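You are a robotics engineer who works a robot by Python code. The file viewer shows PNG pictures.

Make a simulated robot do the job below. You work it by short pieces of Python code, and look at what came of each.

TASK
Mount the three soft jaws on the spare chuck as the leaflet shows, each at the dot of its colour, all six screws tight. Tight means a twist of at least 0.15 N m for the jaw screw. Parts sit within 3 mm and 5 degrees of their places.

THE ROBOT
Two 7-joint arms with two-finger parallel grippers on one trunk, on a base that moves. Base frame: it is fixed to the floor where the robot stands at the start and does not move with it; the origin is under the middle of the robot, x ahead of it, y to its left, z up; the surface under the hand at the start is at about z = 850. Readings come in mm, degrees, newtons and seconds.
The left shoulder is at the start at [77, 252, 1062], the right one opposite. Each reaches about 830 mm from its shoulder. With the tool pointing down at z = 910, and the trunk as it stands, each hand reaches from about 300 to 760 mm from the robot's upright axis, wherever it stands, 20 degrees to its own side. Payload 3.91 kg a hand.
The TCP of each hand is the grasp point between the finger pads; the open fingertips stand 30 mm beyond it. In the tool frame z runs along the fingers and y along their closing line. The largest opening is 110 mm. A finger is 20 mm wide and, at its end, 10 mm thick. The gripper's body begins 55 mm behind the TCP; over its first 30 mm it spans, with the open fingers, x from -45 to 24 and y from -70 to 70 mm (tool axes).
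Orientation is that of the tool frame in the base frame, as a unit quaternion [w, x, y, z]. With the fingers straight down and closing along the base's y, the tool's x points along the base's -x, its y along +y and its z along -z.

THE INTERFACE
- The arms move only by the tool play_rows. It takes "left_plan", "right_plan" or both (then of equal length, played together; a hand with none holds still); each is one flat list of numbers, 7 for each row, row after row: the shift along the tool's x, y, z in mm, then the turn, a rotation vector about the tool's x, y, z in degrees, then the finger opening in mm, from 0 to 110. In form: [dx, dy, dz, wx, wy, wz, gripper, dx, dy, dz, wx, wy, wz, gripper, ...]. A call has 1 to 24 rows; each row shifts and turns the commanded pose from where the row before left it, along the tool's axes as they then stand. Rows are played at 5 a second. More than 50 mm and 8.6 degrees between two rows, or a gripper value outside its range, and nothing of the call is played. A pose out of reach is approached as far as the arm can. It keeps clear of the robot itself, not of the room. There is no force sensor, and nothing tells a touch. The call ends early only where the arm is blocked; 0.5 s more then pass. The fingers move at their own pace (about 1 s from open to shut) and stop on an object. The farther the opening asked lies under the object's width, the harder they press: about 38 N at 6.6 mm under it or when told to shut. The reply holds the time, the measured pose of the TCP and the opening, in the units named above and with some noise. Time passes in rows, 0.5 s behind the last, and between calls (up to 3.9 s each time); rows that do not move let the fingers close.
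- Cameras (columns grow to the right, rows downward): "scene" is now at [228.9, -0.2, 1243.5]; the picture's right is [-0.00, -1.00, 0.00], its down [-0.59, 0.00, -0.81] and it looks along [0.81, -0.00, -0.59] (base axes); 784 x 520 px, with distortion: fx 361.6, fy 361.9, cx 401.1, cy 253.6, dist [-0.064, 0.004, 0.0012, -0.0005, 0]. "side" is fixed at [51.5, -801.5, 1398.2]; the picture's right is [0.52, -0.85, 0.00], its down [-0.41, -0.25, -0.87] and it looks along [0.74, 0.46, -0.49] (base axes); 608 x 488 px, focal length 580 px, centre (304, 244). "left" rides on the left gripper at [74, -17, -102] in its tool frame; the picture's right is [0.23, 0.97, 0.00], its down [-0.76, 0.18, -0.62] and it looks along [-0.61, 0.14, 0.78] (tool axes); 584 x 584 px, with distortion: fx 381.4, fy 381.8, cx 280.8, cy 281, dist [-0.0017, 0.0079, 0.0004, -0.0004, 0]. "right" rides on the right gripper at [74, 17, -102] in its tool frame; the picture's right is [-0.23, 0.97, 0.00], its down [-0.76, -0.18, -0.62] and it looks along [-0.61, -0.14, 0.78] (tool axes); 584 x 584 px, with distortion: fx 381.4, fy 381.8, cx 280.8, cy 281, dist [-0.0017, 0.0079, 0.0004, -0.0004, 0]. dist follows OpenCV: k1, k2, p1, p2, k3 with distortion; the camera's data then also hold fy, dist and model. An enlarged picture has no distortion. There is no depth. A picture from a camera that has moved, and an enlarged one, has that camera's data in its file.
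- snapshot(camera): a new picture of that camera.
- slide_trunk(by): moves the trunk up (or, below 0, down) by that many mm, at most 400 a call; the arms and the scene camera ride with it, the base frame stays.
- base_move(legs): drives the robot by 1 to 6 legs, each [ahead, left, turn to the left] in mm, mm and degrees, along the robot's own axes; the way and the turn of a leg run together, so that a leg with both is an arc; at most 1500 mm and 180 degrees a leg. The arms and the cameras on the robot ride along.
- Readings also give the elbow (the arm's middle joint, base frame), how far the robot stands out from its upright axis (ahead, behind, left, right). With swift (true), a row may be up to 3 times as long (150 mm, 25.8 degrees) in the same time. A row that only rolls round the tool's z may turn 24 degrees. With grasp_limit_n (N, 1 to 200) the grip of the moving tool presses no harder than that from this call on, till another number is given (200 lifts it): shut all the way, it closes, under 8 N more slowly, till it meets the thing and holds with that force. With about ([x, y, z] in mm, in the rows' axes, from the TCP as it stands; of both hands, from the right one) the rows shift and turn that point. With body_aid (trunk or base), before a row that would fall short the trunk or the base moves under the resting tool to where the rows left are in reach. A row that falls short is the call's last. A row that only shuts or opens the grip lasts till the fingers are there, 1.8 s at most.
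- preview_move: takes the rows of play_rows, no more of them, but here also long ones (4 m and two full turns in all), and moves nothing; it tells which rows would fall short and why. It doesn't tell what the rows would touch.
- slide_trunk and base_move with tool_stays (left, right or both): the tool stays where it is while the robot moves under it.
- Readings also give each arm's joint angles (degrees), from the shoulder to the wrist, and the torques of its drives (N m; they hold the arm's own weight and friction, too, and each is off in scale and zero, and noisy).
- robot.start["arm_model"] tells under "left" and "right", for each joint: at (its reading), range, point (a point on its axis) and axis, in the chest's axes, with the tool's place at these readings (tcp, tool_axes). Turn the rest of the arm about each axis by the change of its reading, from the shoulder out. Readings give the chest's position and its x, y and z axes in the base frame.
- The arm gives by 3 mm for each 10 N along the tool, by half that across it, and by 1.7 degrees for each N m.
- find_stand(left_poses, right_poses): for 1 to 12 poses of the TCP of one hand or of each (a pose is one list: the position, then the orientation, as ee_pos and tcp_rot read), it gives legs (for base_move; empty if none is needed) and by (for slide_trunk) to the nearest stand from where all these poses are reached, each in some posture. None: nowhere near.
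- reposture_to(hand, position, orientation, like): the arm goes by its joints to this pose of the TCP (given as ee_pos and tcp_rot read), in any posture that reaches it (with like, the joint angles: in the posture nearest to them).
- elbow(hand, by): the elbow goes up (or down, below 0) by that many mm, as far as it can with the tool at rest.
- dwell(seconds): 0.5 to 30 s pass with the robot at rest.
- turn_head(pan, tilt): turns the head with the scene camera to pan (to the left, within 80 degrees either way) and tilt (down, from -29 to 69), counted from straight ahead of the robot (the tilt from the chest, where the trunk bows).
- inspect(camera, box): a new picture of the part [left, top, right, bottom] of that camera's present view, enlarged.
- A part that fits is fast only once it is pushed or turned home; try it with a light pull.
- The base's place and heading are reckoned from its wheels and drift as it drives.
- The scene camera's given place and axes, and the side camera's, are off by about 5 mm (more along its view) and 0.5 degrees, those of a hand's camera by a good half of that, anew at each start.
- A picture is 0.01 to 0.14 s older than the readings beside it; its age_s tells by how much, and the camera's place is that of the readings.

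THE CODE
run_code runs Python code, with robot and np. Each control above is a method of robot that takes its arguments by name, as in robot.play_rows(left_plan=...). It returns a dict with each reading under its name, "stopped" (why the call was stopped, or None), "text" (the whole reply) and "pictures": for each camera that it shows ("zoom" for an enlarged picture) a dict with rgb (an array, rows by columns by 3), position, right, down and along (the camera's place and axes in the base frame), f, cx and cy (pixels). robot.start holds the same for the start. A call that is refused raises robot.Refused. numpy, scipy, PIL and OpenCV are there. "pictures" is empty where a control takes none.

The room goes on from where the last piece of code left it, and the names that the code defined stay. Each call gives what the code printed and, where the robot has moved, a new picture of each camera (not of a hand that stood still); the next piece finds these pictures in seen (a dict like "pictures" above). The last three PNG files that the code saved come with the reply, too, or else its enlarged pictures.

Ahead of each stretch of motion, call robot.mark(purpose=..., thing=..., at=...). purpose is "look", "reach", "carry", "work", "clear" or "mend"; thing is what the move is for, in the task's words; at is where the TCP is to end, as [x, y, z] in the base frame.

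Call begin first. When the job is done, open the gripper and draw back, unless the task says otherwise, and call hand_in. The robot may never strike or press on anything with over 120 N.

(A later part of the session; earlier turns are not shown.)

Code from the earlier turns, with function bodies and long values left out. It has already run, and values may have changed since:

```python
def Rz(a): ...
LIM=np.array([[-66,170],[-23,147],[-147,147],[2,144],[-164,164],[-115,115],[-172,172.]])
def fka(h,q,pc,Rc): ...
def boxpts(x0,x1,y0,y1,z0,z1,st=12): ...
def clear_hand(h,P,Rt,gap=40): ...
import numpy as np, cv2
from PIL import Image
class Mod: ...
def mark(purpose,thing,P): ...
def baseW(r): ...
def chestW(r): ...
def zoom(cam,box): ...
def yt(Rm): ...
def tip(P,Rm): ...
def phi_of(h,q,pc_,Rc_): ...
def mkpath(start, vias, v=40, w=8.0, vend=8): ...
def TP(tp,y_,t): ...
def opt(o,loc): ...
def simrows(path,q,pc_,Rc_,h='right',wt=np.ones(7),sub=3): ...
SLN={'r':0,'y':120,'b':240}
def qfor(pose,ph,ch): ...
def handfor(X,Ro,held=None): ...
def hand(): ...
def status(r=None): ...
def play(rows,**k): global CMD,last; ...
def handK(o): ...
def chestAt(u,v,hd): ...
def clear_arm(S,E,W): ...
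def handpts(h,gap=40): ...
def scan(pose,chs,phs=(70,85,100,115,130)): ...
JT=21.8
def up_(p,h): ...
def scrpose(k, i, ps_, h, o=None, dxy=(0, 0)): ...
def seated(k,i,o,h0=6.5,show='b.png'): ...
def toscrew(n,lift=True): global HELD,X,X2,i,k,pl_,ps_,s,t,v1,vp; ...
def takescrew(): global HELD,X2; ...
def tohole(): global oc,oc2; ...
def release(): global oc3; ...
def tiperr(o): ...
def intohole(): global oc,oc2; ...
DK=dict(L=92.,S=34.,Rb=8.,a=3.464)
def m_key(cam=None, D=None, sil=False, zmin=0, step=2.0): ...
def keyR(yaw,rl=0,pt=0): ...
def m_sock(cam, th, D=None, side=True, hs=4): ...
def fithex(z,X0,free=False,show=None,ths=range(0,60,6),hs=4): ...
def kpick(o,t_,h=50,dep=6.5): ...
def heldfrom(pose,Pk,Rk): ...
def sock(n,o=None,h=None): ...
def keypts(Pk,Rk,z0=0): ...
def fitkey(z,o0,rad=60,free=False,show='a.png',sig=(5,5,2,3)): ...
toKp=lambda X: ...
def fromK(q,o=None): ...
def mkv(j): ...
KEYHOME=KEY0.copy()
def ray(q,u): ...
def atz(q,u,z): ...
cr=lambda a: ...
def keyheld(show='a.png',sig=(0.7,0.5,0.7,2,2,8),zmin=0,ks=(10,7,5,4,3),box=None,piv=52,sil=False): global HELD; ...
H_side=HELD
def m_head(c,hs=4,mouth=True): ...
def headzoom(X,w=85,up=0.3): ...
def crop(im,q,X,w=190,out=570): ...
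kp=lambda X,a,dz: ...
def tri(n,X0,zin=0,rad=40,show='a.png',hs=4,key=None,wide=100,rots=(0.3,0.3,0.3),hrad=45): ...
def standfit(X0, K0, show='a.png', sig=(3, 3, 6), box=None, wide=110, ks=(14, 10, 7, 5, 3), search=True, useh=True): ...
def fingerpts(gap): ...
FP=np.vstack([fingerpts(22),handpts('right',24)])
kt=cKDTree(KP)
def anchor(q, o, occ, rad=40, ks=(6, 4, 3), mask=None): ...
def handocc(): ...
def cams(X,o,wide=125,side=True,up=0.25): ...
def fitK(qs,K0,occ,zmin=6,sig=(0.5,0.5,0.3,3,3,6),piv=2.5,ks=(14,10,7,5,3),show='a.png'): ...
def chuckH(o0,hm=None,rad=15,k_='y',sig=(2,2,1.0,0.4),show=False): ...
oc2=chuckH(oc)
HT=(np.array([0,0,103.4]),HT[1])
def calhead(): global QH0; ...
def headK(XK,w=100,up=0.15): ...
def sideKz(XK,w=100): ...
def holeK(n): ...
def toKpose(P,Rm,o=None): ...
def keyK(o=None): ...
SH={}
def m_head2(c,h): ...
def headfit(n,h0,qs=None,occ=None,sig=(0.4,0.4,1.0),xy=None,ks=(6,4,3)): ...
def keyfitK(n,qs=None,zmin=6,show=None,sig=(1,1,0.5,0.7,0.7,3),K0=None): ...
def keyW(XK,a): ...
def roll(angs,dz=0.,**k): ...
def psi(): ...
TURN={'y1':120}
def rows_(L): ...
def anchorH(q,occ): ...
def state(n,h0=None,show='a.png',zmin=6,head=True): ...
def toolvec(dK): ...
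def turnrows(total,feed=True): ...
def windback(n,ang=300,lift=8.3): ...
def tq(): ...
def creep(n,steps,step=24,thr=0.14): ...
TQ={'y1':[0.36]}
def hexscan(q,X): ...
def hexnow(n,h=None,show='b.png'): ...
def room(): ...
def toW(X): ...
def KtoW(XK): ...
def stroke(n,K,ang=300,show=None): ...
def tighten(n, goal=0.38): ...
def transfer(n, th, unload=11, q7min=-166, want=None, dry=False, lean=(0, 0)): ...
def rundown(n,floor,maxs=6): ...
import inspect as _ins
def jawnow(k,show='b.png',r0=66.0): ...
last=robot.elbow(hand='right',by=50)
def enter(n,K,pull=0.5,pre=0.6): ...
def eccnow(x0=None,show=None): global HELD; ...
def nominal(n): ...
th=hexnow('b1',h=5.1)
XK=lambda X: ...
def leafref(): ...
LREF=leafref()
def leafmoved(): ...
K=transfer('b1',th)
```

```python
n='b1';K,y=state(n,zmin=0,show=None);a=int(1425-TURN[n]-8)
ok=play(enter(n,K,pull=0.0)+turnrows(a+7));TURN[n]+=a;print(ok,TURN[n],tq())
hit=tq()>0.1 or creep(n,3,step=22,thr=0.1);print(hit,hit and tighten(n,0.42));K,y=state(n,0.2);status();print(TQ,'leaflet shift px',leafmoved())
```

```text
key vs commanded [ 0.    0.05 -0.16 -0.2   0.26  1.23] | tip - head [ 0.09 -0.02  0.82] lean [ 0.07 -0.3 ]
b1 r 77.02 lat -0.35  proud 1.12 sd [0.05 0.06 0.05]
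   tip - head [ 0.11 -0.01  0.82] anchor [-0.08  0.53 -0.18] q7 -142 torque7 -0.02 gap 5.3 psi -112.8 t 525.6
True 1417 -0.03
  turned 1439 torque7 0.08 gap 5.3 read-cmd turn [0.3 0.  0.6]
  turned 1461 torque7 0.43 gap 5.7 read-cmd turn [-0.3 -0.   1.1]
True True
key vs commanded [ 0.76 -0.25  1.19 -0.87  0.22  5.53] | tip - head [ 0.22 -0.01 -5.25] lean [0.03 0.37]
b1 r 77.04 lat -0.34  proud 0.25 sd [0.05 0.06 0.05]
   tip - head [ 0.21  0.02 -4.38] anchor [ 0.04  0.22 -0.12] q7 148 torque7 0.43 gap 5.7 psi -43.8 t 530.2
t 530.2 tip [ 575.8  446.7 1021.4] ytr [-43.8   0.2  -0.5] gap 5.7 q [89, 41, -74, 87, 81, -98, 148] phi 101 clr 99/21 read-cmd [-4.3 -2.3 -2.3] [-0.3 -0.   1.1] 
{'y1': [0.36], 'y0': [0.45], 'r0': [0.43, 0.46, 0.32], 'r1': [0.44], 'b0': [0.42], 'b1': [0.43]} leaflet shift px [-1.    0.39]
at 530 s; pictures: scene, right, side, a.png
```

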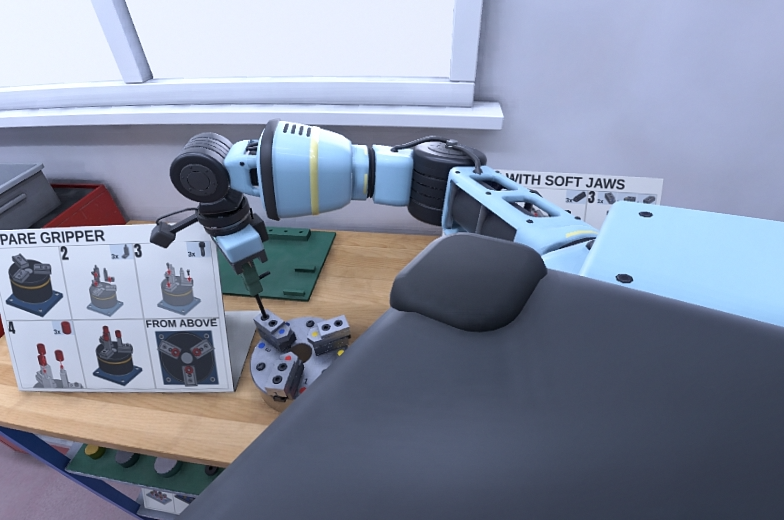

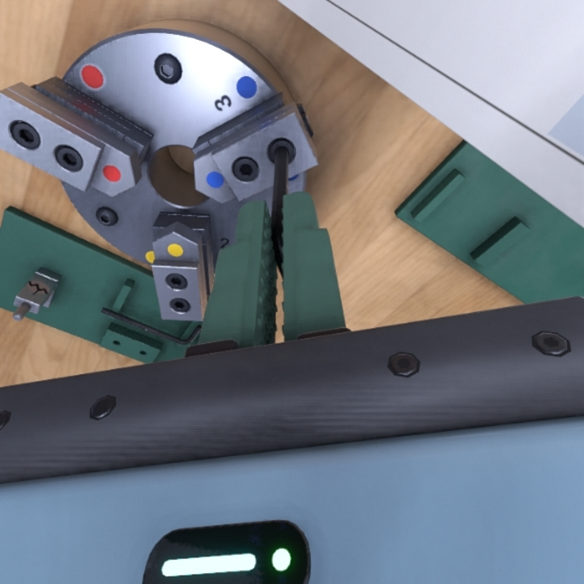

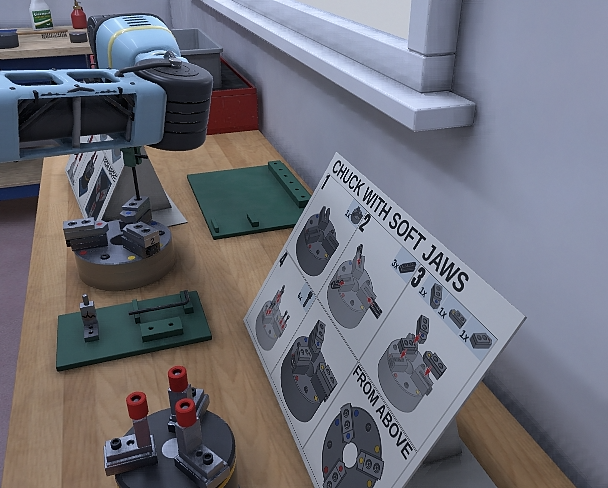

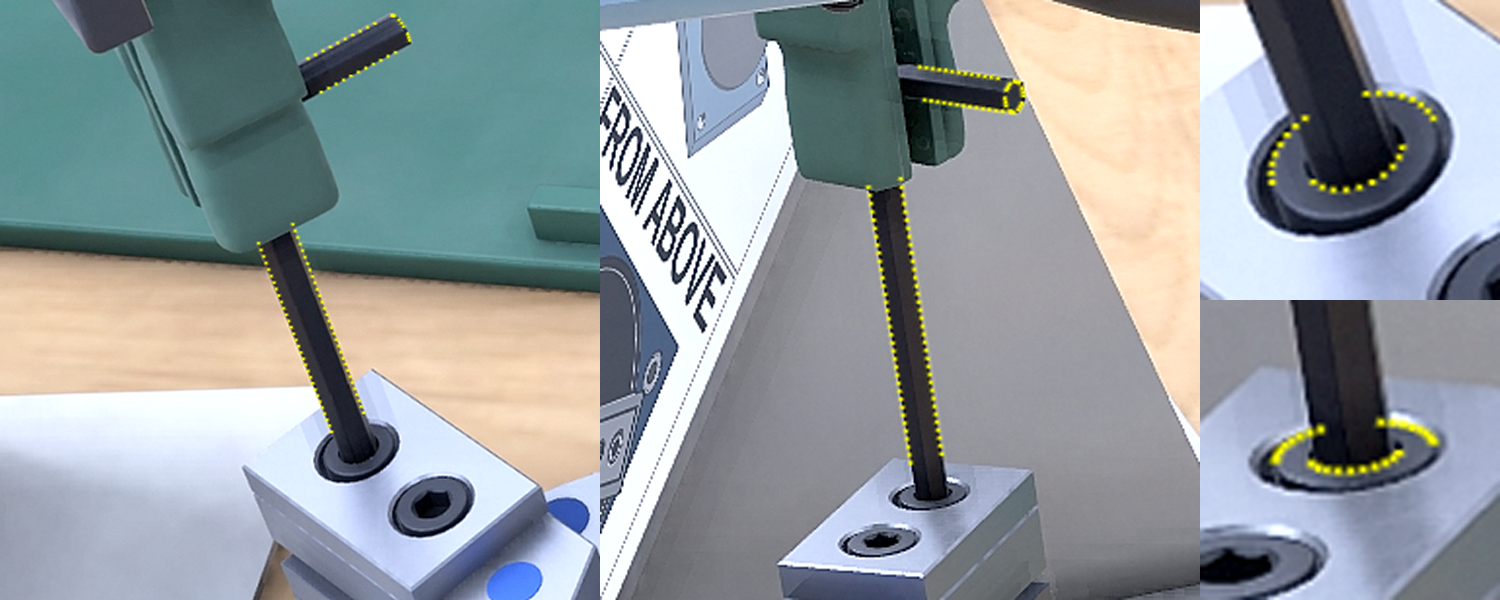

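```python
for k in 'ryb': y=jawnow(k,show=None)
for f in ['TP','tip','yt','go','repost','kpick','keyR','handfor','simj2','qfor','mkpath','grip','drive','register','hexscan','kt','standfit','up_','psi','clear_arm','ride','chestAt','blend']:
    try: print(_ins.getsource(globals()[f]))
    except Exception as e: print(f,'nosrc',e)
print(H_side,HT,KEYHOME)
```

```text
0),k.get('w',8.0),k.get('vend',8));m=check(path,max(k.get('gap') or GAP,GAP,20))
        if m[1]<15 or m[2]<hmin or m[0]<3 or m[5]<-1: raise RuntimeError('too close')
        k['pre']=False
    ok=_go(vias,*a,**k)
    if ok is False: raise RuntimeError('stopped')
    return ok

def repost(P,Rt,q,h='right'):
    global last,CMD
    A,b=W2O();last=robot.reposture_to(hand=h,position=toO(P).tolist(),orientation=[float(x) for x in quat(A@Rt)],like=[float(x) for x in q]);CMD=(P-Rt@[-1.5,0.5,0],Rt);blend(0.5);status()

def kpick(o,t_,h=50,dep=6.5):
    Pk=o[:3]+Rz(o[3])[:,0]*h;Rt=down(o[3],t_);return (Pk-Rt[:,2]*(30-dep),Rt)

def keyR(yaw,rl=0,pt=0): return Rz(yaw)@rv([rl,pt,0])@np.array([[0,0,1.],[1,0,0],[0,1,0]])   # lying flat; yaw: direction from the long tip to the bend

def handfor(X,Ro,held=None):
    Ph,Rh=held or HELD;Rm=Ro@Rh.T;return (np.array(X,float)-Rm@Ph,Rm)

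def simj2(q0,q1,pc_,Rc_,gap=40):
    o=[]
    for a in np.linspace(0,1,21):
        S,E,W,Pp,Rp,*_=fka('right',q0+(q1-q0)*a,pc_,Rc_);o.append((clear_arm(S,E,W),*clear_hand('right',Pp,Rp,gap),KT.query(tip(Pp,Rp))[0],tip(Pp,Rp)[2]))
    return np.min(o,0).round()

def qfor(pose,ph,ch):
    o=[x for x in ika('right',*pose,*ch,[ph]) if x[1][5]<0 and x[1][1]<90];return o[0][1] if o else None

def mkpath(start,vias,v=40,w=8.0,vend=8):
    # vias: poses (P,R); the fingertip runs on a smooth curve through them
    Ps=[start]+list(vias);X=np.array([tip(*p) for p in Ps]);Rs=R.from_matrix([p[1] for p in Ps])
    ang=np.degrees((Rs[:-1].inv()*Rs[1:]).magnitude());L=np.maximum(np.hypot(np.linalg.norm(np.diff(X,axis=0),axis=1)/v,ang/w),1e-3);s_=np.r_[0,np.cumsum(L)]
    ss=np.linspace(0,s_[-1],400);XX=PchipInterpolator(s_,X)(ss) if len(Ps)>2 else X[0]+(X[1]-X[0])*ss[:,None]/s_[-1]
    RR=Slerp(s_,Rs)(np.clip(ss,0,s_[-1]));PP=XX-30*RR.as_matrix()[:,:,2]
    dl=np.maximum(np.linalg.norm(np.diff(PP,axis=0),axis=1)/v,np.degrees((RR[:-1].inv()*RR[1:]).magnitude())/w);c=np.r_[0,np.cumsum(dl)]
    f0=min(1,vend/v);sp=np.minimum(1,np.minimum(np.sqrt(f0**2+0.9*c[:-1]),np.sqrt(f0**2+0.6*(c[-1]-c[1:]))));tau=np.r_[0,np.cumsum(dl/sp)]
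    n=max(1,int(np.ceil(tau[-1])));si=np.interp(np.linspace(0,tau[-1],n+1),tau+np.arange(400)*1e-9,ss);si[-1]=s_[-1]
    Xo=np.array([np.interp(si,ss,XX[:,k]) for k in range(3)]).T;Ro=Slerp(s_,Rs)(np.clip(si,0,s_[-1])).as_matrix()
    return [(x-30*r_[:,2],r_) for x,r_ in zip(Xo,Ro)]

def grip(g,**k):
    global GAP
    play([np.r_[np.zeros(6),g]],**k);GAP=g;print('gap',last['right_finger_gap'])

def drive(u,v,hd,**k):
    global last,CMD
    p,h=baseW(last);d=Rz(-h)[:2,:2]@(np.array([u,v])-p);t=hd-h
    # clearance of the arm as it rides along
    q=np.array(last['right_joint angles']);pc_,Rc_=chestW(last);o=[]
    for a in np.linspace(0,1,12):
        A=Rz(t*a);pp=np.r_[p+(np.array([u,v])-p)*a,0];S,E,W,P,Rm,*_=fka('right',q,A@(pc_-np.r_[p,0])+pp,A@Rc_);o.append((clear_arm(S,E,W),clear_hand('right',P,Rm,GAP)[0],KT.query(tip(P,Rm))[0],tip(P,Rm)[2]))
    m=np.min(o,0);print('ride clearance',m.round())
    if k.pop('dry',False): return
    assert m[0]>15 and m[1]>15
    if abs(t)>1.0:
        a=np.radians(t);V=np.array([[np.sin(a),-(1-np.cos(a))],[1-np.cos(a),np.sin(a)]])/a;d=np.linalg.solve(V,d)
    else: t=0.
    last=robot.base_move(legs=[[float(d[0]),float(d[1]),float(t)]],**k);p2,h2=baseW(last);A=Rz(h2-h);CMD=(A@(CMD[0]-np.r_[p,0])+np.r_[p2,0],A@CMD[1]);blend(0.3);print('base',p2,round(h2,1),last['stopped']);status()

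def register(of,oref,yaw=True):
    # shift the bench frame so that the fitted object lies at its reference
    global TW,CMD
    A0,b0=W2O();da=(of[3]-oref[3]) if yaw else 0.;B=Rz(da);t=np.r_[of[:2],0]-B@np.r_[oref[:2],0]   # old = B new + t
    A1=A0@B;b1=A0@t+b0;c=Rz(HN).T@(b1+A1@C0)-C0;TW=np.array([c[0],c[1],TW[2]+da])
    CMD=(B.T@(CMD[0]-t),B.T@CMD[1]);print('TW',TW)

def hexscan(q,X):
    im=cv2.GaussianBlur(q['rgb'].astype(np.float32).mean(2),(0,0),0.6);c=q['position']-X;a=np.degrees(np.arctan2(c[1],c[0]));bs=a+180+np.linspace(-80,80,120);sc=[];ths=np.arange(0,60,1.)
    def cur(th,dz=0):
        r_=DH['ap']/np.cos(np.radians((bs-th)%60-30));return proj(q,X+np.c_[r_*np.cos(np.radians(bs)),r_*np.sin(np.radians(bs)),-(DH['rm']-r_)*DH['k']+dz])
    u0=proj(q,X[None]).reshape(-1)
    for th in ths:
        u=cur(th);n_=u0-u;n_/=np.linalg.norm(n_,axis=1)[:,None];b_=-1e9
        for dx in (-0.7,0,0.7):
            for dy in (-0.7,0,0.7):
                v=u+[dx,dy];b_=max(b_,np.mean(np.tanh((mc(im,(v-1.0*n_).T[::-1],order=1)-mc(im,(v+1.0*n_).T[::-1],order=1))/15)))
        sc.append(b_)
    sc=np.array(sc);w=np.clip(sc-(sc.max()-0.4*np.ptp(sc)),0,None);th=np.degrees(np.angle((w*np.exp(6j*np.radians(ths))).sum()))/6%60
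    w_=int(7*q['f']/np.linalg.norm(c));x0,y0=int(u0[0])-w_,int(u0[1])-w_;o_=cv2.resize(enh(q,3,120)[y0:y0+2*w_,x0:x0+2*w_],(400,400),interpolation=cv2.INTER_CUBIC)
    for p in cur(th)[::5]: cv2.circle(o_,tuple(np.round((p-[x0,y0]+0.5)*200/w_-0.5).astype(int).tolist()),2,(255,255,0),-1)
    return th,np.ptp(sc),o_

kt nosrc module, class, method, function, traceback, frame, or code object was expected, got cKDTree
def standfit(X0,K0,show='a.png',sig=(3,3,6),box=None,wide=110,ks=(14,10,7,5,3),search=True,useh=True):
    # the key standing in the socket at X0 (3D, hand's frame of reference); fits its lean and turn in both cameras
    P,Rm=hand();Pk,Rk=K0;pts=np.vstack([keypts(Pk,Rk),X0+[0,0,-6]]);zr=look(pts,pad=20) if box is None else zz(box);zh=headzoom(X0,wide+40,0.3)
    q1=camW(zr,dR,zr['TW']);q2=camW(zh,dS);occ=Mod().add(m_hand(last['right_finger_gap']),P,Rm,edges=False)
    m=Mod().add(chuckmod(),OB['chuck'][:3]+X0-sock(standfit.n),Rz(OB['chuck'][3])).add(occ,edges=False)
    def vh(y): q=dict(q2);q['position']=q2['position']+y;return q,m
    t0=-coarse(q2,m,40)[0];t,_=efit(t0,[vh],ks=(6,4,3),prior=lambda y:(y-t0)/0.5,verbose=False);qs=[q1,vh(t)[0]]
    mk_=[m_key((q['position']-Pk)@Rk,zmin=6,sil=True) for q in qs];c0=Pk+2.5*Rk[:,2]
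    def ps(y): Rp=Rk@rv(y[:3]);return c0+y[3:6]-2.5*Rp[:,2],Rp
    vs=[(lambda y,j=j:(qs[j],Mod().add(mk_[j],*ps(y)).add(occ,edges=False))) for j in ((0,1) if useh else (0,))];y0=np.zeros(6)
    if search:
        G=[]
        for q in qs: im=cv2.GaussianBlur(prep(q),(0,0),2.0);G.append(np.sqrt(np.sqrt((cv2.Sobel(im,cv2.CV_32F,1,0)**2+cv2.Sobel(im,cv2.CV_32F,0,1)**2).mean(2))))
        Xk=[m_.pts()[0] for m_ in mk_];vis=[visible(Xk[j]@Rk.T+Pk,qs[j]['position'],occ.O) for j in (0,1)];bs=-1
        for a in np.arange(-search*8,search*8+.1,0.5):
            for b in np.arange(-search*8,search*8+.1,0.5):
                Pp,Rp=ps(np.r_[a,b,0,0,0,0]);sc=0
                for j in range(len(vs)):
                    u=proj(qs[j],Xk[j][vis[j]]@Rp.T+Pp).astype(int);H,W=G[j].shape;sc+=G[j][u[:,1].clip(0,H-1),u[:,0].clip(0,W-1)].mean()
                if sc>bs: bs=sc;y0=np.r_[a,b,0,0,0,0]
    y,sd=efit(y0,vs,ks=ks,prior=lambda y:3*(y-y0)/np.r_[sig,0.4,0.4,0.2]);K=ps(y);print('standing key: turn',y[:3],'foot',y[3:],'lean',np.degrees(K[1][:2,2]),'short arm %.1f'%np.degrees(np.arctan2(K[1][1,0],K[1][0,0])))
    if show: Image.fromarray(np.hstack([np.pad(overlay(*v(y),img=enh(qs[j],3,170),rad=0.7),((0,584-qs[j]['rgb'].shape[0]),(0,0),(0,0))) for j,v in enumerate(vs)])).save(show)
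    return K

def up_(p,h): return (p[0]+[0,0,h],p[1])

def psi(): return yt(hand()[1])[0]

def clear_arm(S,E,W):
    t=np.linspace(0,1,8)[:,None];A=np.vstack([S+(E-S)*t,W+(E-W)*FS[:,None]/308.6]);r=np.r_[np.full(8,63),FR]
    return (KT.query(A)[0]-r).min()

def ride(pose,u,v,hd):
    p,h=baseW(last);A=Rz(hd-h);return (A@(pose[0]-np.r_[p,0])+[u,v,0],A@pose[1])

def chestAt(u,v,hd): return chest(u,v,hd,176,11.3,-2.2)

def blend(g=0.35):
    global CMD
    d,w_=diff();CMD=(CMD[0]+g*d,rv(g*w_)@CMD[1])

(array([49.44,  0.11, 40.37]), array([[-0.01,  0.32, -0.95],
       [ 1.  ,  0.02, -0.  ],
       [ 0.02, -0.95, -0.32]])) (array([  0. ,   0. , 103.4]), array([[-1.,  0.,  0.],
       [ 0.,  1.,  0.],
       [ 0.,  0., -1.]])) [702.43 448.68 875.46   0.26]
at 530 s; pictures: 1566_zoom.png, 1567_zoom.png, 1568_zoom.png
```

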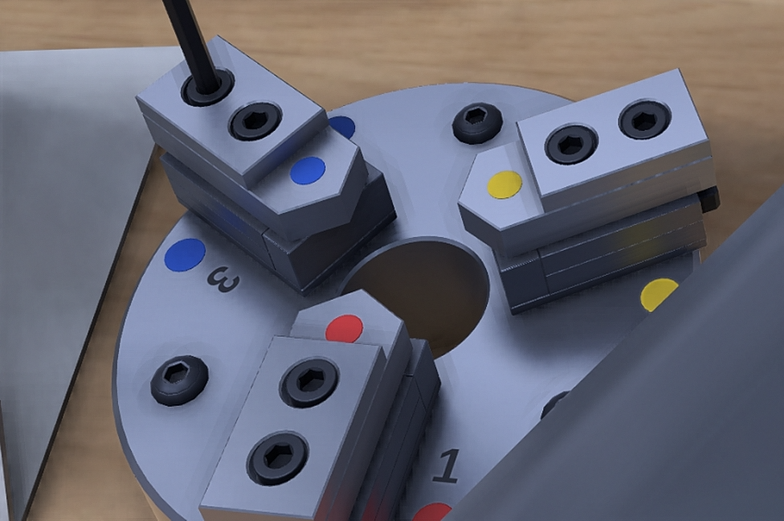

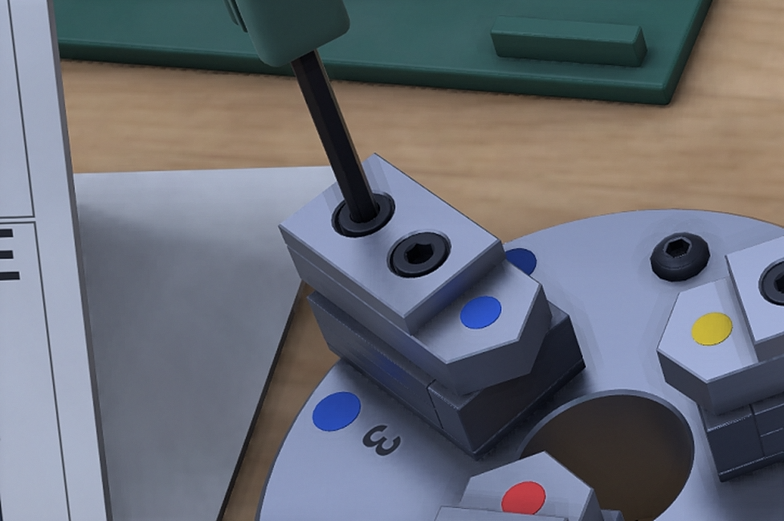

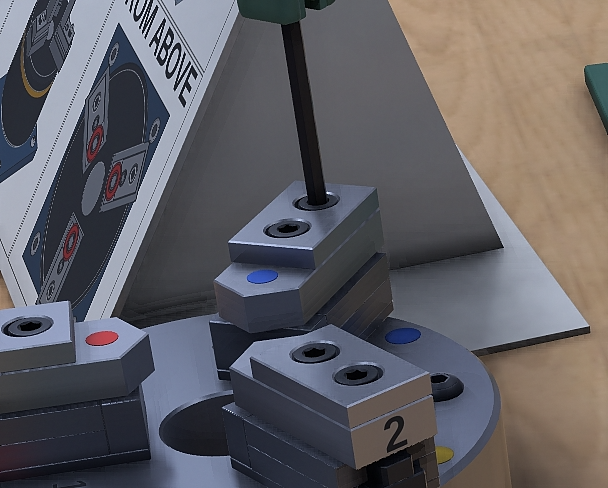

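```python
for k in 'ryb': y=jawnow(k,show=None)
print(LIM)
```

```text
n [184, 184] rms 0.50
jaw r [66.67 -0.27  0.4  -0.24]
n [179, 153] rms 0.47
jaw y [66.14  0.38  0.43 -0.06]
n [180, 185] rms 0.41
jaw b [65.8   0.14  0.5  -0.14]
[[ -66.  170.]
 [ -23.  147.]
 [-147.  147.]
 [   2.  144.]
 [-164.  164.]
 [-115.  115.]
 [-172.  172.]]
at 530 s; pictures: 1575_zoom.png, 1576_zoom.png, 1577_zoom.png
```

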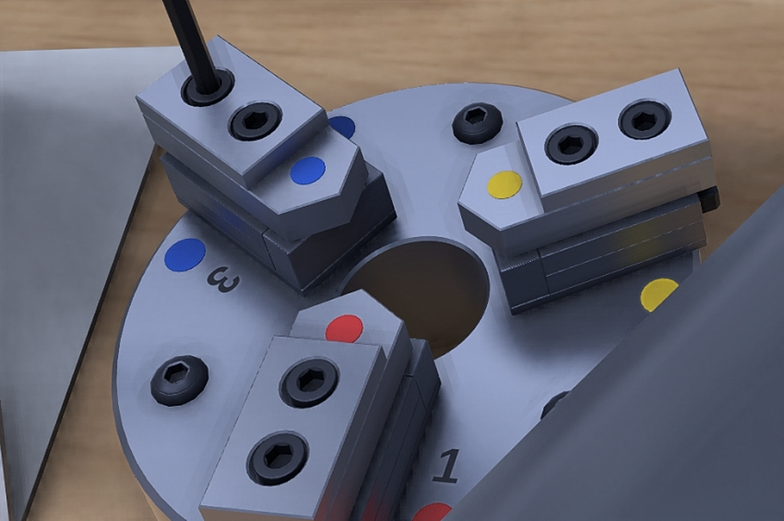

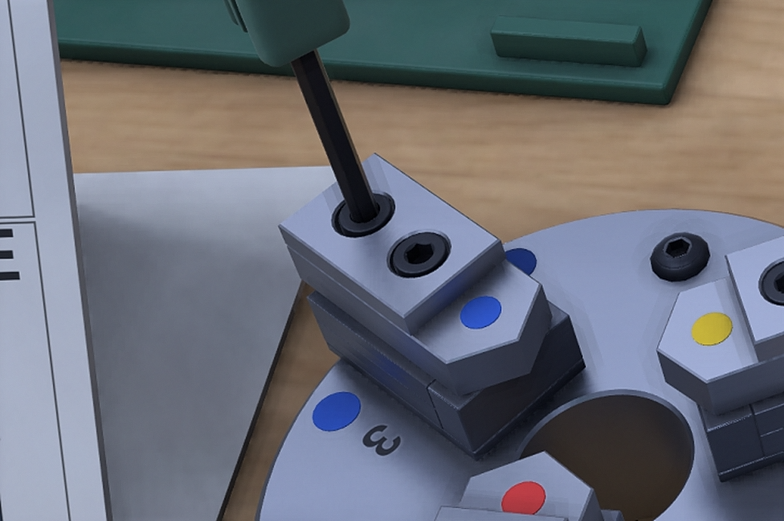

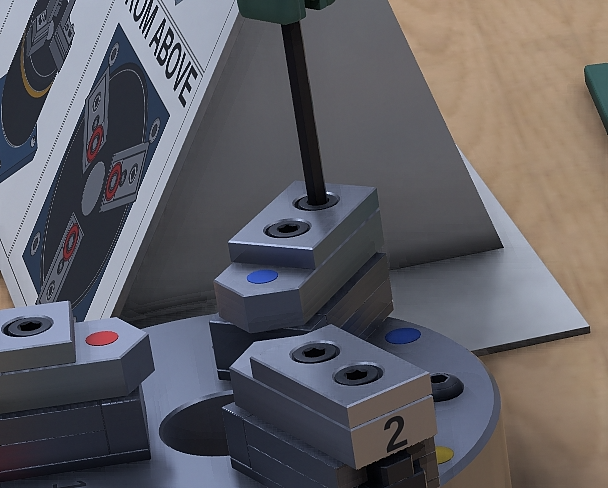

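```python
def hexflush(n):
    K0=keyK();occ=Mod().add(m_key(),K0[0]+state.off,K0[1],edges=False).add(handK(oc2),edges=False);t=anchorH(headK([0,0,0],130,0.0),occ);q=headK(holeK(n));q['position']=q['position']+t;q2=sideKz(holeK(n))
    X=headfit(n,SH[n][2]-JT,[q,q2],occ,xy=SH[n][:2],ks=(4,3,3));a=hexscan(q,X);b=hexscan(q2,X);print(n,X,(a[0]+oc2[3])%60,a[1],(b[0]+oc2[3])%60,b[1]);return X,np.hstack([a[2],b[2]])
o=[hexflush(n) for n in ('y1','y0')];Image.fromarray(np.vstack([x[1] for x in o])).save('b.png')
print(FP.shape,kt.data.shape,kt.data.min(0),kt.data.max(0))
print(baseW(last),chestW(last),chestAt(*baseW(last)[0],baseW(last)[1]))
```

```text
y1 r 76.67 lat -0.24  proud 0.18 sd [0.04 0.04 0.04]
y1 [-38.13  66.52  21.98] 21.068544722809435 0.30327362 22.347351953152355 0.21989304
y0 r 54.79 lat -0.01  proud 0.30 sd [0.04 0.05 0.04]
y0 [-27.39  47.46  22.1 ] 29.21373591771129 0.29043633 24.971133809367785 0.21023291
(786, 3) (42, 3) [549.44 293.35 947.53] [ 575.05  311.95 1038.51]
(array([ 96.46, 116.03]), np.float64(60.65281150361645)) (array([  94.04,  114.41, 1252.4 ]), array([[ 0.48, -0.87,  0.09],
       [ 0.86,  0.49,  0.16],
       [-0.18, -0.  ,  0.98]])) (array([  95.38,  114.11, 1249.4 ]), array([[ 0.48, -0.87,  0.1 ],
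       [ 0.85,  0.49,  0.17],
       [-0.2 ,  0.  ,  0.98]]))
at 530 s; pictures: b.png
```

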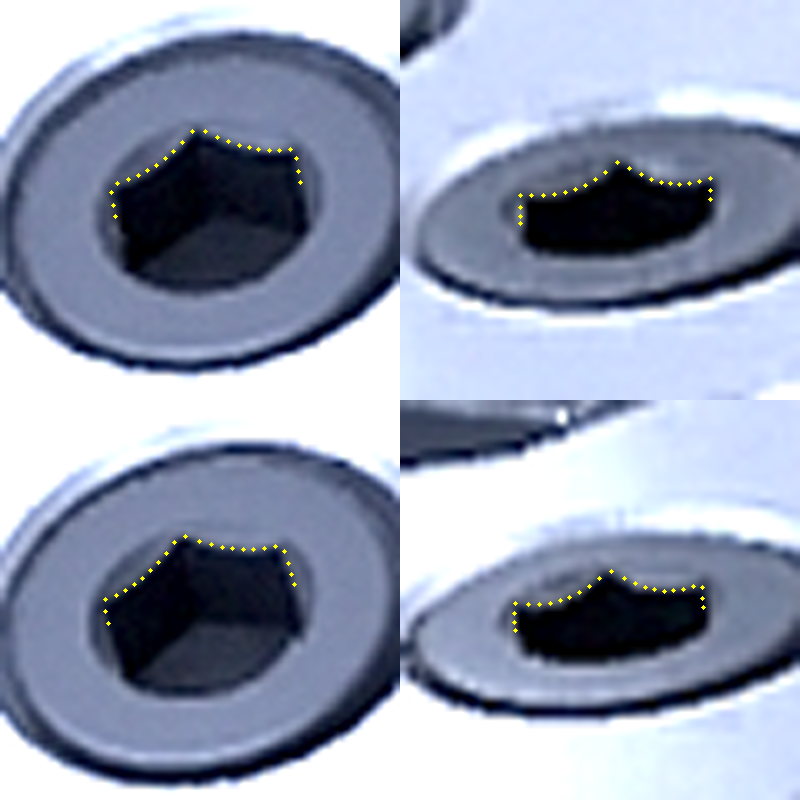

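```python
SH['y1']=np.array([-38.1,66.5,21.98]);A_=201.3
Rk_=Rz(A_);Tk=opt(oc2,SH['y1']-[0,0,4.9]);print(Tk)
ptop=handfor(Tk,Rk_,HT);pside=handfor(Tk,Rk_,H_side);print(yt(ptop[1]),yt(pside[1]),tip(*pside))
ch=chestW(last)
for nm,p in (('top',ptop),('side',pside),('side up',up_(pside,15))):
    print(nm);scan(p,[('now',ch)],phs=(60,70,80,90,100))
    for ph in (70,80,90):
        q=qfor(p,ph,ch)
        if q is not None: S,E,W,*_=fka('right',q,*ch);print('    ',ph,q.round().astype(int),E.round(),W.round(),clear_hand('right',*p,24))
ph_=kpick(KEYHOME,-18,52);print(yt(ph_[1]),tip(*ph_))
scan(ph_,[(str(b),chestAt(*b)) for b in ((96,116,60.7),(96,170,60.7),(96,226,60.7),(96,280,60.7))],phs=(60,70,80,90,100,110))
```

```text
[576.17 313.45 945.31]
(np.float64(-158.7), np.float64(0.0), np.float64(0.0)) (np.float64(112.47478728923318), np.float64(71.61059182838721), np.float64(-0.14323253662218252)) [573.95 318.76 995.5 ]
top
    now 190/m2/52 190/m16/58 190/m29/63 162/m25/64 143/m17/62 q4 114
     70 [ 131   59 -130  115   99  -72  -92] [ 647.   27. 1330.] [ 576.  313. 1239.] (np.float64(141.79004099762238), np.float64(1093.711711190298))
     80 [ 116   63 -112  115   94  -81  -91] [ 655.   19. 1287.] [ 576.  313. 1239.] (np.float64(141.79004099762238), np.float64(1093.711711190298))
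     90 [ 98  65 -89 115  89 -89 -90] [ 658.   16. 1243.] [ 576.  313. 1239.] (np.float64(141.79004099762238), np.float64(1093.711711190298))
side
    now x x 75/m2/80 54/m22/72 20/m29/64 q4 114
     80 [ -21   80    3  115  161  -25 -101] [ 608. -154. 1186.] [ 654.  126. 1065.] (np.float64(56.00796100914623), np.float64(940.8981549203975))
     90 [-18  72   6 115 141 -29 -84] [ 591. -165. 1147.] [ 654.  126. 1065.] (np.float64(56.00796100914623), np.float64(940.8981549203975))
side up
    now x x 84/m3/81 62/m23/73 27/m27/65 q4 116
     80 [-28  81  12 116 161 -24 -99] [ 609. -157. 1195.] [ 654.  126. 1080.] (np.float64(70.99250868779549), np.float64(955.8981549203975))
     90 [-21  73  11 116 141 -29 -81] [ 592. -167. 1155.] [ 654.  126. 1080.] (np.float64(70.99250868779549), np.float64(955.8981549203975))
(np.float64(0.26245171907982656), np.float64(-18.0), np.float64(0.0)) [752.43 448.91 869.28]
    (96, 116, 60.7) x x x x x x 
    (96, 170, 60.7) x x x x x x 
    (96, 226, 60.7) 67/m28/44 67/m36/45 67/m32/45 67/m29/45 67/m25/44 67/m21/43 q4 41
    (96, 280, 60.7) 64/m25/54 66/m39/56 67/m34/57 67/m29/56 67/m24/54 67/m19/51 q4 56
at 530 s; pictures: none, as the robot has not moved
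```

```python
from scipy.spatial import cKDTree as _KD
def heldside(t_,h=52,dep=6.5):
    p=kpick(KEYHOME,t_,h,dep);return heldfrom(p,KEYHOME[:3],keyR(KEYHOME[3]))
print(heldside(-18),H_side)
kt=_KD(keypts(Tk,Rk_));print(kt.data.min(0),kt.data.max(0),FP.min(0),FP.max(0))
for t_ in (-18,-25,-32,-40):
    Hs=heldside(t_);ps=handfor(Tk,Rk_,Hs);print('t',t_,np.round(yt(ps[1])),clear_hand('right',*ps,24))
    scan(ps,[('stand',ch)],phs=(60,70,80,90,100,110))
    ph_=kpick(KEYHOME,t_,52);print('   home',clear_hand('right',*ph_,24))
    scan(ph_,[(str(b),chestAt(*b)) for b in ((96,226,60.7),(96,270,60.7),(96,310,60.7))],phs=(70,85,100,115))
```

```text
(array([49.45,  0.  , 39.57]), array([[ 0.  ,  0.31, -0.95],
       [ 1.  ,  0.  , -0.  ],
       [ 0.  , -0.95, -0.31]])) (array([49.44,  0.11, 40.37]), array([[-0.01,  0.32, -0.95],
       [ 1.  ,  0.02, -0.  ],
       [ 0.02, -0.95, -0.32]]))
[542.63 300.37 945.31] [ 579.89  317.17 1039.31] [ -45.  -58. -132.] [98. 58. 30.]
t -18 [111.  72.  -0.] (np.float64(54.81118968004491), np.float64(939.7996354436793))
    stand x x 73/m1/79 52/m22/71 19/m28/63 -18/m28/55 q4 115
   home (np.float64(67.64195488672397), np.float64(936.2110101446046))
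    (96, 226, 60.7) 67/m36/45 67/m30/45 67/m25/44 67/m19/41 q4 41
    (96, 270, 60.7) 67/m38/54 67/m31/55 67/m24/53 67/m17/49 q4 54
    (96, 310, 60.7) 65/m39/61 67/m32/62 67/m24/59 67/m16/53 q4 62
t -25 [111.  65.  -0.] (np.float64(72.3062103659302), np.float64(957.3059572917571))
    stand x x 91/m21/82 70/m26/74 30/m26/66 -8/m26/57 q4 117
   home (np.float64(60.431621625238066), np.float64(927.5861778663533))
    (96, 226, 60.7) 60/m15/35 60/m15/35 60/m15/34 60/m15/33 q4 17
    (96, 270, 60.7) 58/m30/49 60/m25/50 60/m20/48 60/m14/45 q4 41
    (96, 310, 60.7) 55/m32/57 60/m26/57 60/m20/55 60/m13/51 q4 51
t -32 [111.  58.  -0.] (np.float64(90.477812731858), np.float64(975.4086727859033))
    stand x x 111/m24/84 83/m24/76 41/m24/68 0/m24/60 q4 119
   home (np.float64(53.536862725464744), np.float64(918.1842470200929))
    (96, 226, 60.7) x x x x 
    (96, 270, 60.7) x x x x 
    (96, 310, 60.7) 51/m23/51 53/m19/51 53/m14/50 53/m9/47 q4 36
t -40 [111.  50.  -0.] (np.float64(111.53788528696565), np.float64(996.4813246834334))
    stand x x 133/m22/88 97/m22/79 53/m22/71 11/m22/63 q4 121
   home (np.float64(29.489001756494204), np.float64(906.6678847112532))
    (96, 226, 60.7) x x x x 
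    (96, 270, 60.7) x x x x 
    (96, 310, 60.7) x x x x
at 530 s; pictures: none, as the robot has not moved
```

```python
Hs=heldside(-25,52,6.0);ps=handfor(Tk,Rk_,Hs)
def swing(q0,q1,gap=24,N=41,verbose=False):
    o=[]
    for a in np.linspace(0,1,N):
        S,E,W,Pp,Rp,*_=fka('right',q0+(q1-q0)*a,*ch);X=FP@Rp.T+Pp;o.append((clear_arm(S,E,W),clear_hand('right',Pp,Rp,gap)[0],kt.query(X)[0].min(),tip(Pp,Rp)[2],X[:,2].min()))
        if verbose and int(round(a*(N-1)))%2==0: print(round(a,2),tip(Pp,Rp).round(),np.round(yt(Rp)),np.round(o[-1]),E.round())
    return np.min(o,0).round()
res=[]
for h1 in (35,50,70):
    q0=qfor(up_(ptop,h1),98,ch)
    for d in (45,60,80):
        for h2 in (0,20,40,70):
            pp=(ps[0]-ps[1][:,2]*d+[0,0,h2],ps[1]);q1=qfor(pp,86,ch)
            if q1 is None: print(h1,d,h2,'none');continue
            print(h1,d,h2,q0.round().astype(int).tolist(),q1.round().astype(int).tolist(),swing(q0,q1))
```

```text
35 45 0 [90, 64, -74, 115, 89, -99, -90] [-46, 74, 36, 119, 135, -32, -74] [  41.   88.    1. 1003.  973.]
35 45 20 [90, 64, -74, 115, 89, -99, -90] [-52, 75, 45, 121, 135, -32, -71] [  43.  103.    2. 1008.  987.]
35 45 40 [90, 64, -74, 115, 89, -99, -90] [-58, 75, 53, 122, 136, -32, -69] [  44.  108.    1. 1012. 1000.]
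35 45 70 none
35 60 0 [90, 64, -74, 115, 89, -99, -90] [-51, 72, 42, 119, 137, -34, -75] [  36.   90.    2. 1004.  975.]
35 60 20 [90, 64, -74, 115, 89, -99, -90] [-57, 73, 50, 121, 137, -34, -73] [  37.  102.    1. 1009.  988.]
35 60 40 [90, 64, -74, 115, 89, -99, -90] [-63, 73, 59, 122, 138, -35, -70] [  38.  107.    2. 1013. 1000.]
35 60 70 none
35 80 0 [90, 64, -74, 115, 89, -99, -90] [-57, 70, 49, 119, 138, -37, -77] [  29.   92.    2. 1006.  977.]
35 80 20 [90, 64, -74, 115, 89, -99, -90] [-62, 71, 57, 121, 139, -37, -74] [  30.  100.    3. 1011.  989.]
35 80 40 none
35 80 70 none
50 45 0 [93, 64, -74, 114, 91, -100, -90] [-46, 74, 36, 119, 135, -32, -74] [  42.   90.    2. 1011.  975.]
50 45 20 [93, 64, -74, 114, 91, -100, -90] [-52, 75, 45, 121, 135, -32, -71] [  43.  105.    2. 1017.  990.]
50 45 40 [93, 64, -74, 114, 91, -100, -90] [-58, 75, 53, 122, 136, -32, -69] [  44.  109.    3. 1022. 1003.]
50 45 70 none
50 60 0 [93, 64, -74, 114, 91, -100, -90] [-51, 72, 42, 119, 137, -34, -75] [  37.   92.    2. 1013.  977.]
50 60 20 [93, 64, -74, 114, 91, -100, -90] [-57, 73, 50, 121, 137, -34, -73] [  38.  103.    1. 1018.  991.]
50 60 40 [93, 64, -74, 114, 91, -100, -90] [-63, 73, 59, 122, 138, -35, -70] [  39.  108.    1. 1023. 1003.]
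50 60 70 none
50 80 0 [93, 64, -74, 114, 91, -100, -90] [-57, 70, 49, 119, 138, -37, -77] [  30.   94.    1. 1015.  979.]
50 80 20 [93, 64, -74, 114, 91, -100, -90] [-62, 71, 57, 121, 139, -37, -74] [  31.  101.    3. 1020.  992.]
50 80 40 none
50 80 70 none
70 45 0 [97, 63, -76, 114, 94, -101, -90] [-46, 74, 36, 119, 135, -32, -74] [  43.   91.    3. 1014.  976.]
70 45 20 [97, 63, -76, 114, 94, -101, -90] [-52, 75, 45, 121, 135, -32, -71] [  44.  105.    3. 1027.  992.]
70 45 40 [97, 63, -76, 114, 94, -101, -90] [-58, 75, 53, 122, 136, -32, -69] [  45.  111.    4. 1034. 1006.]
70 45 70 none
70 60 0 [97, 63, -76, 114, 94, -101, -90] [-51, 72, 42, 119, 137, -34, -75] [  37.   95.    2. 1020.  979.]
70 60 20 [97, 63, -76, 114, 94, -101, -90] [-57, 73, 50, 121, 137, -34, -73] [  38.  104.    3. 1029.  994.]
70 60 40 [97, 63, -76, 114, 94, -101, -90] [-63, 73, 59, 122, 138, -35, -70] [  39.  109.    4. 1035. 1007.]
70 60 70 none
70 80 0 [97, 63, -76, 114, 94, -101, -90] [-57, 70, 49, 119, 138, -37, -77] [  30.   95.    1. 1024.  982.]
70 80 20 [97, 63, -76, 114, 94, -101, -90] [-62, 71, 57, 121, 139, -37, -74] [  31.  102.    1. 1032.  995.]
70 80 40 none
70 80 70 none
at 530 s; pictures: none, as the robot has not moved
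```

```python
HX={'y1':21.3,'y0':28,'r0':26,'r1':35,'b0':34,'b1':28}
for n in ('y1','y0','b0','b1','r0'):
    T_=opt(oc2,SH[n]-[0,0,4.9])
    for A in HX[n]+np.array([120,180,240,300]):
        p1=handfor(T_,Rz(A),HT);p2=handfor(T_,Rz(A),Hs);qa=qfor(p1,95,ch);out=[]
        for ph in (60,75,90,105):
            q=qfor(p2,ph,ch)
            if q is None: continue
            S,E,W,*_=fka('right',q,*ch);out.append('phi%d %s clr%d'%(ph,q.round().astype(int).tolist(),clear_arm(S,E,W)))
        print(n,A,'top',None if qa is None else qa.round().astype(int).tolist(),'hand clr %d'%clear_hand('right',*p2,24)[0]);[print('       ',x) for x in out]
```

```text
y1 141.3 top [89, 64, -78, 115, 86, -94, -31] hand clr 32
        phi75 [87, 73, -118, 144, -14, -79, 107] clr110
        phi90 [38, 74, -64, 144, -14, -76, 92] clr67
        phi105 [9, 64, -31, 144, -13, -72, 78] clr1
y1 201.3 top [89, 64, -78, 115, 86, -94, -91] hand clr 72
        phi75 [-36, 86, 18, 118, 155, -19, -91] clr102
        phi90 [-19, 74, 9, 118, 125, -28, -65] clr69
        phi105 [-13, 62, 12, 118, 109, -40, -55] clr10
y1 261.3 top [89, 64, -78, 115, 86, -94, -151] hand clr 102
        phi75 [88, 63, -101, 74, 154, -88, -114] clr49
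        phi90 [69, 62, -72, 74, 143, -93, -106] clr42
        phi105 [54, 58, -47, 74, 132, -99, -99] clr39
y1 321.3 top [89, 64, -78, 115, 86, -94, 149] hand clr 36
y0 148 top [90, 61, -80, 113, 86, -94, -35] hand clr 32
        phi75 [88, 73, -118, 142, -14, -72, 104] clr111
        phi90 [38, 74, -64, 142, -13, -68, 89] clr69
        phi105 [10, 64, -31, 142, -10, -65, 74] clr1
y0 208 top [90, 61, -80, 113, 86, -94, -95] hand clr 72
        phi75 [54, 86, -72, 114, 157, -25, -93] clr99
        phi90 [1, 76, -10, 114, 130, -32, -71] clr72
        phi105 [-2, 64, 2, 114, 114, -43, -60] clr12
y0 268 top [90, 61, -80, 113, 86, -94, -155] hand clr 111
        phi75 [89, 56, -102, 69, 154, -93, -116] clr74
        phi90 [75, 56, -78, 69, 142, -97, -109] clr68
        phi105 [62, 53, -55, 69, 131, -103, -102] clr65
y0 328 top [90, 61, -80, 113, 86, -94, 145] hand clr -1
b0 154 top [94, 45, -83, 93, 86, -93, -45] hand clr 66
        phi60 [113, 52, -141, 129, -7, -65, 120] clr114
        phi75 [95, 60, -118, 129, -6, -64, 104] clr114
        phi90 [68, 63, -87, 129, -4, -63, 89] clr113
        phi105 [43, 59, -57, 129, -3, -62, 73] clr49
b0 214 top [94, 45, -83, 93, 86, -93, -105] hand clr 76
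        phi75 [91, 69, -106, 99, 164, -29, -95] clr94
        phi90 [60, 68, -67, 99, 137, -34, -75] clr88
        phi105 [40, 62, -38, 99, 119, -44, -63] clr50
b0 274 top [94, 45, -83, 93, 86, -93, -165] hand clr 32
        phi75 [88, 30, -102, 30, 154, -110, -122] clr90
        phi90 [84, 30, -85, 30, 141, -112, -119] clr90
        phi105 [80, 29, -69, 30, 128, -115, -115] clr90
b0 334 top [94, 45, -83, 93, 86, -93, 135] hand clr -22
b1 148 top [95, 42, -83, 87, 86, -93, -42] hand clr 86
        phi60 [112, 47, -138, 125, 0, -70, 122] clr123
        phi75 [96, 55, -117, 125, -1, -70, 107] clr123
        phi90 [73, 58, -91, 125, -2, -69, 92] clr112
        phi105 [51, 55, -64, 125, -3, -69, 78] clr76
b1 208 top [95, 42, -83, 87, 86, -93, -102] hand clr 82
        phi60 [113, 62, -137, 99, -157, -23, -124] clr109
        phi75 [91, 68, -106, 99, 165, -22, -92] clr99
        phi90 [63, 67, -70, 99, 133, -28, -68] clr92
        phi105 [42, 61, -41, 99, 114, -38, -56] clr55
b1 268 top [95, 42, -83, 87, 86, -93, -162] hand clr 40
        phi75 [87, 26, -101, 21, 156, -110, -121] clr89
        phi90 [84, 26, -85, 21, 142, -112, -119] clr90
        phi105 [81, 25, -69, 21, 128, -114, -117] clr90
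b1 328 top [95, 42, -83, 87, 86, -93, 138] hand clr -1
r0 146 top [93, 47, -83, 113, 86, -94, -20] hand clr 69
        phi60 [109, 37, -141, 142, 1, -97, 131] clr129
        phi75 [95, 46, -126, 142, -5, -96, 116] clr123
        phi90 [77, 52, -105, 142, -10, -95, 101] clr108
        phi105 [54, 53, -81, 142, -14, -92, 87] clr85
r0 206 top [93, 47, -83, 113, 86, -94, -80] hand clr 44
        phi75 [89, 77, -110, 125, 130, -3, -62] clr131
        phi90 [35, 75, -49, 125, 94, -17, -32] clr76
        phi105 [14, 64, -22, 125, 88, -30, -32] clr8
r0 266 top [93, 47, -83, 113, 86, -94, -140] hand clr 74
        phi75 [92, 52, -106, 81, 157, -77, -110] clr106
        phi90 [77, 53, -82, 81, 144, -82, -101] clr106
        phi105 [63, 50, -59, 81, 132, -89, -93] clr106
r0 326 top [93, 47, -83, 113, 86, -94, 160] hand clr -35
at 530 s; pictures: none, as the robot has not moved
```

```python
A_=148.7;Rk_=Rz(A_);Tk=opt(oc2,SH['b1']-[0,0,4.9]);kt=_KD(keypts(Tk,Rk_))
ptop=handfor(Tk,Rk_,HT);ps=handfor(Tk,Rk_,Hs);print(Tk,np.round(yt(ps[1]),1),tip(*ps))
# chuck and jaws as a point cloud
CP=[]
for k in 'ryb': CP.append(boxpts(22,88,-13,13,0,JT+0.5,3)@Rz(SLN[k]).T)
g=np.mgrid[-85:86:4,-85:86:4].reshape(2,-1).T;g=g[np.hypot(*g.T)<85];CP.append(np.c_[g,np.full(len(g),-12.)])
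ct=_KD(np.vstack(CP)@Rz(oc2[3]).T+oc2[:3])
def fcheck(path,q=None,gap=24,chh=None,key=True):
    chh=chh or ch;q=np.array(last['right_joint angles']) if q is None else q
    sim=simrows([fka('right',q,*chh)[3:5]]+list(path[1:]),q,*chh)
    for (P,Rm),(q,e) in zip(path[1:],sim):
        S,E,W,*_=fka('right',q,*chh);X=FP@Rm.T+P
        print(tip(P,Rm).round(),np.round(yt(Rm)),q.round().astype(int).tolist(),'phi %d arm %d hand %d key %.0f chuck %.0f err %.1f'%(phi_of('right',q,*chh),clear_arm(S,E,W),clear_hand('right',P,Rm,gap)[0],kt.query(X)[0].min() if key else 0,ct.query(X)[0].min(),e))
    return q
q0=qfor(ptop,98,ch);e_=np.array([np.cos(np.radians(238.7)),np.sin(np.radians(238.7)),0]);t0=tip(*ptop)
pre=(ps[0]-ps[1][:,2]*32,ps[1])
vias=[up_(ptop,30),TP(t0+e_*28+[0,0,32],120,16),TP(t0+e_*45+[0,0,8],80,48),pre]
path=mkpath(ptop,vias,40,8,8);q1=fcheck(path,q0)
q2=fcheck(mkpath(pre,[ps],15,8,5),q1)
```

```text
[574.83 446.49 945.38] [58.7 65.  -0. ] [577.65 451.14 994.85]
[ 575.  446. 1033.] [149.   0.   0.] [93, 42, -79, 87, 84, -96, -43] phi 98 arm 112 hand 28 key 11 chuck 82 err 0.0
[ 575.  446. 1049.] [146.   1.  -0.] [94, 42, -77, 88, 86, -97, -41] phi 99 arm 127 hand 36 key 14 chuck 98 err 0.0
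[ 572.  441. 1050.] [139.   5.  -1.] [93, 45, -76, 91, 87, -94, -34] phi 100 arm 132 hand 43 key 12 chuck 98 err 0.0
[ 567.  434. 1051.] [132.   9.  -1.] [91, 48, -74, 95, 88, -91, -26] phi 100 arm 141 hand 51 key 12 chuck 98 err 0.0
[ 563.  427. 1051.] [126.  13.  -1.] [90, 52, -73, 99, 88, -87, -19] phi 100 arm 151 hand 62 key 13 chuck 98 err 0.0
[ 560.  422. 1051.] [119.  17.  -0.] [88, 55, -71, 103, 88, -83, -12] phi 100 arm 152 hand 74 key 15 chuck 97 err 0.0
[ 558.  419. 1049.] [113.  22.  -2.] [86, 59, -71, 109, 85, -77, -4] phi 100 arm 148 hand 89 key 17 chuck 94 err 0.0
[ 556.  416. 1047.] [107.  27.  -3.] [83, 62, -70, 114, 81, -71, 4] phi 99 arm 146 hand 104 key 19 chuck 90 err 0.0
[ 554.  413. 1043.] [100.  32.  -3.] [80, 66, -70, 119, 74, -65, 13] phi 97 arm 145 hand 119 key 22 chuck 86 err 0.0
[ 553.  411. 1038.] [94. 37. -3.] [77, 68, -70, 123, 66, -60, 23] phi 96 arm 142 hand 132 key 25 chuck 80 err 0.0
[ 552.  409. 1033.] [88. 42. -2.] [74, 70, -70, 127, 56, -56, 35] phi 95 arm 134 hand 140 key 29 chuck 75 err 0.0
[ 551.  408. 1028.] [82. 46. -1.] [70, 71, -70, 130, 44, -54, 47] phi 94 arm 125 hand 123 key 33 chuck 70 err 0.0
[ 552.  409. 1024.] [76. 51. -0.] [65, 70, -69, 133, 31, -57, 59] phi 94 arm 115 hand 108 key 35 chuck 65 err 0.0
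[ 555.  413. 1019.] [70. 56. -1.] [61, 67, -69, 134, 17, -61, 69] phi 95 arm 103 hand 96 key 34 chuck 59 err 0.0
[ 558.  419. 1014.] [64. 61. -1.] [58, 64, -69, 133, 7, -66, 76] phi 97 arm 93 hand 86 key 31 chuck 54 err 0.0
[ 561.  424. 1010.] [61. 63. -0.] [56, 61, -70, 132, 0, -70, 80] phi 99 arm 87 hand 80 key 30 chuck 50 err 0.0
[ 563.  426. 1008.] [59. 65.  0.] [55, 59, -70, 131, -3, -72, 82] phi 100 arm 84 hand 77 key 30 chuck 48 err 0.0
[ 566.  431. 1006.] [59. 65.  0.] [55, 59, -70, 130, -3, -71, 82] phi 100 arm 85 hand 78 key 28 chuck 46 err 0.0
[ 571.  440. 1001.] [59. 65.  0.] [55, 58, -70, 128, -3, -70, 81] phi 100 arm 87 hand 81 key 28 chuck 37 err 0.0
[575. 447. 997.] [59. 65.  0.] [56, 57, -70, 126, -3, -69, 81] phi 100 arm 89 hand 83 key 29 chuck 30 err 0.0
[578. 451. 995.] [59. 65.  0.] [56, 57, -70, 125, -3, -68, 81] phi 100 arm 90 hand 85 key 28 chuck 25 err 0.0
at 530 s; pictures: none, as the robot has not moved
```

```python
def fpts(gap):
    g=gap/2;L=[handpts('right',gap)]
    for s_ in (1,-1):
        a,b=sorted((s_*g,s_*(g+11.3)));L.append(boxpts(-10.8,10.8,a,b,0,30.8,2));a,b=sorted((s_*g,s_*(g+16.5)));L.append(boxpts(-11,11,a,b,-56,12,2))
    return np.vstack(L)
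def kpts(T,Rk): return np.vstack([np.c_[np.zeros(93),np.zeros(93),np.linspace(0,91.3,93)],np.c_[np.linspace(0,32,33),np.zeros(33),np.full(33,91.3)]])@Rk.T+T
print(keypts(np.zeros(3),np.eye(3))[[0,20,-1]],DK)
FP=fpts(24);kt=_KD(kpts(Tk,Rk_))
path=mkpath(ptop,vias,40,8,8);q1=fcheck(path,q0)
q2=fcheck(mkpath(pre,[ps],15,8,5),q1)
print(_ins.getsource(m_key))
```

```text
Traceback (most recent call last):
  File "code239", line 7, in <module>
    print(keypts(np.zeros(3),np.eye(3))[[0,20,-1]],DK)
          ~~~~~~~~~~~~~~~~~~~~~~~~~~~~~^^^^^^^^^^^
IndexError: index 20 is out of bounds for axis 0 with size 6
at 530 s; pictures: none, as the robot has not moved
```

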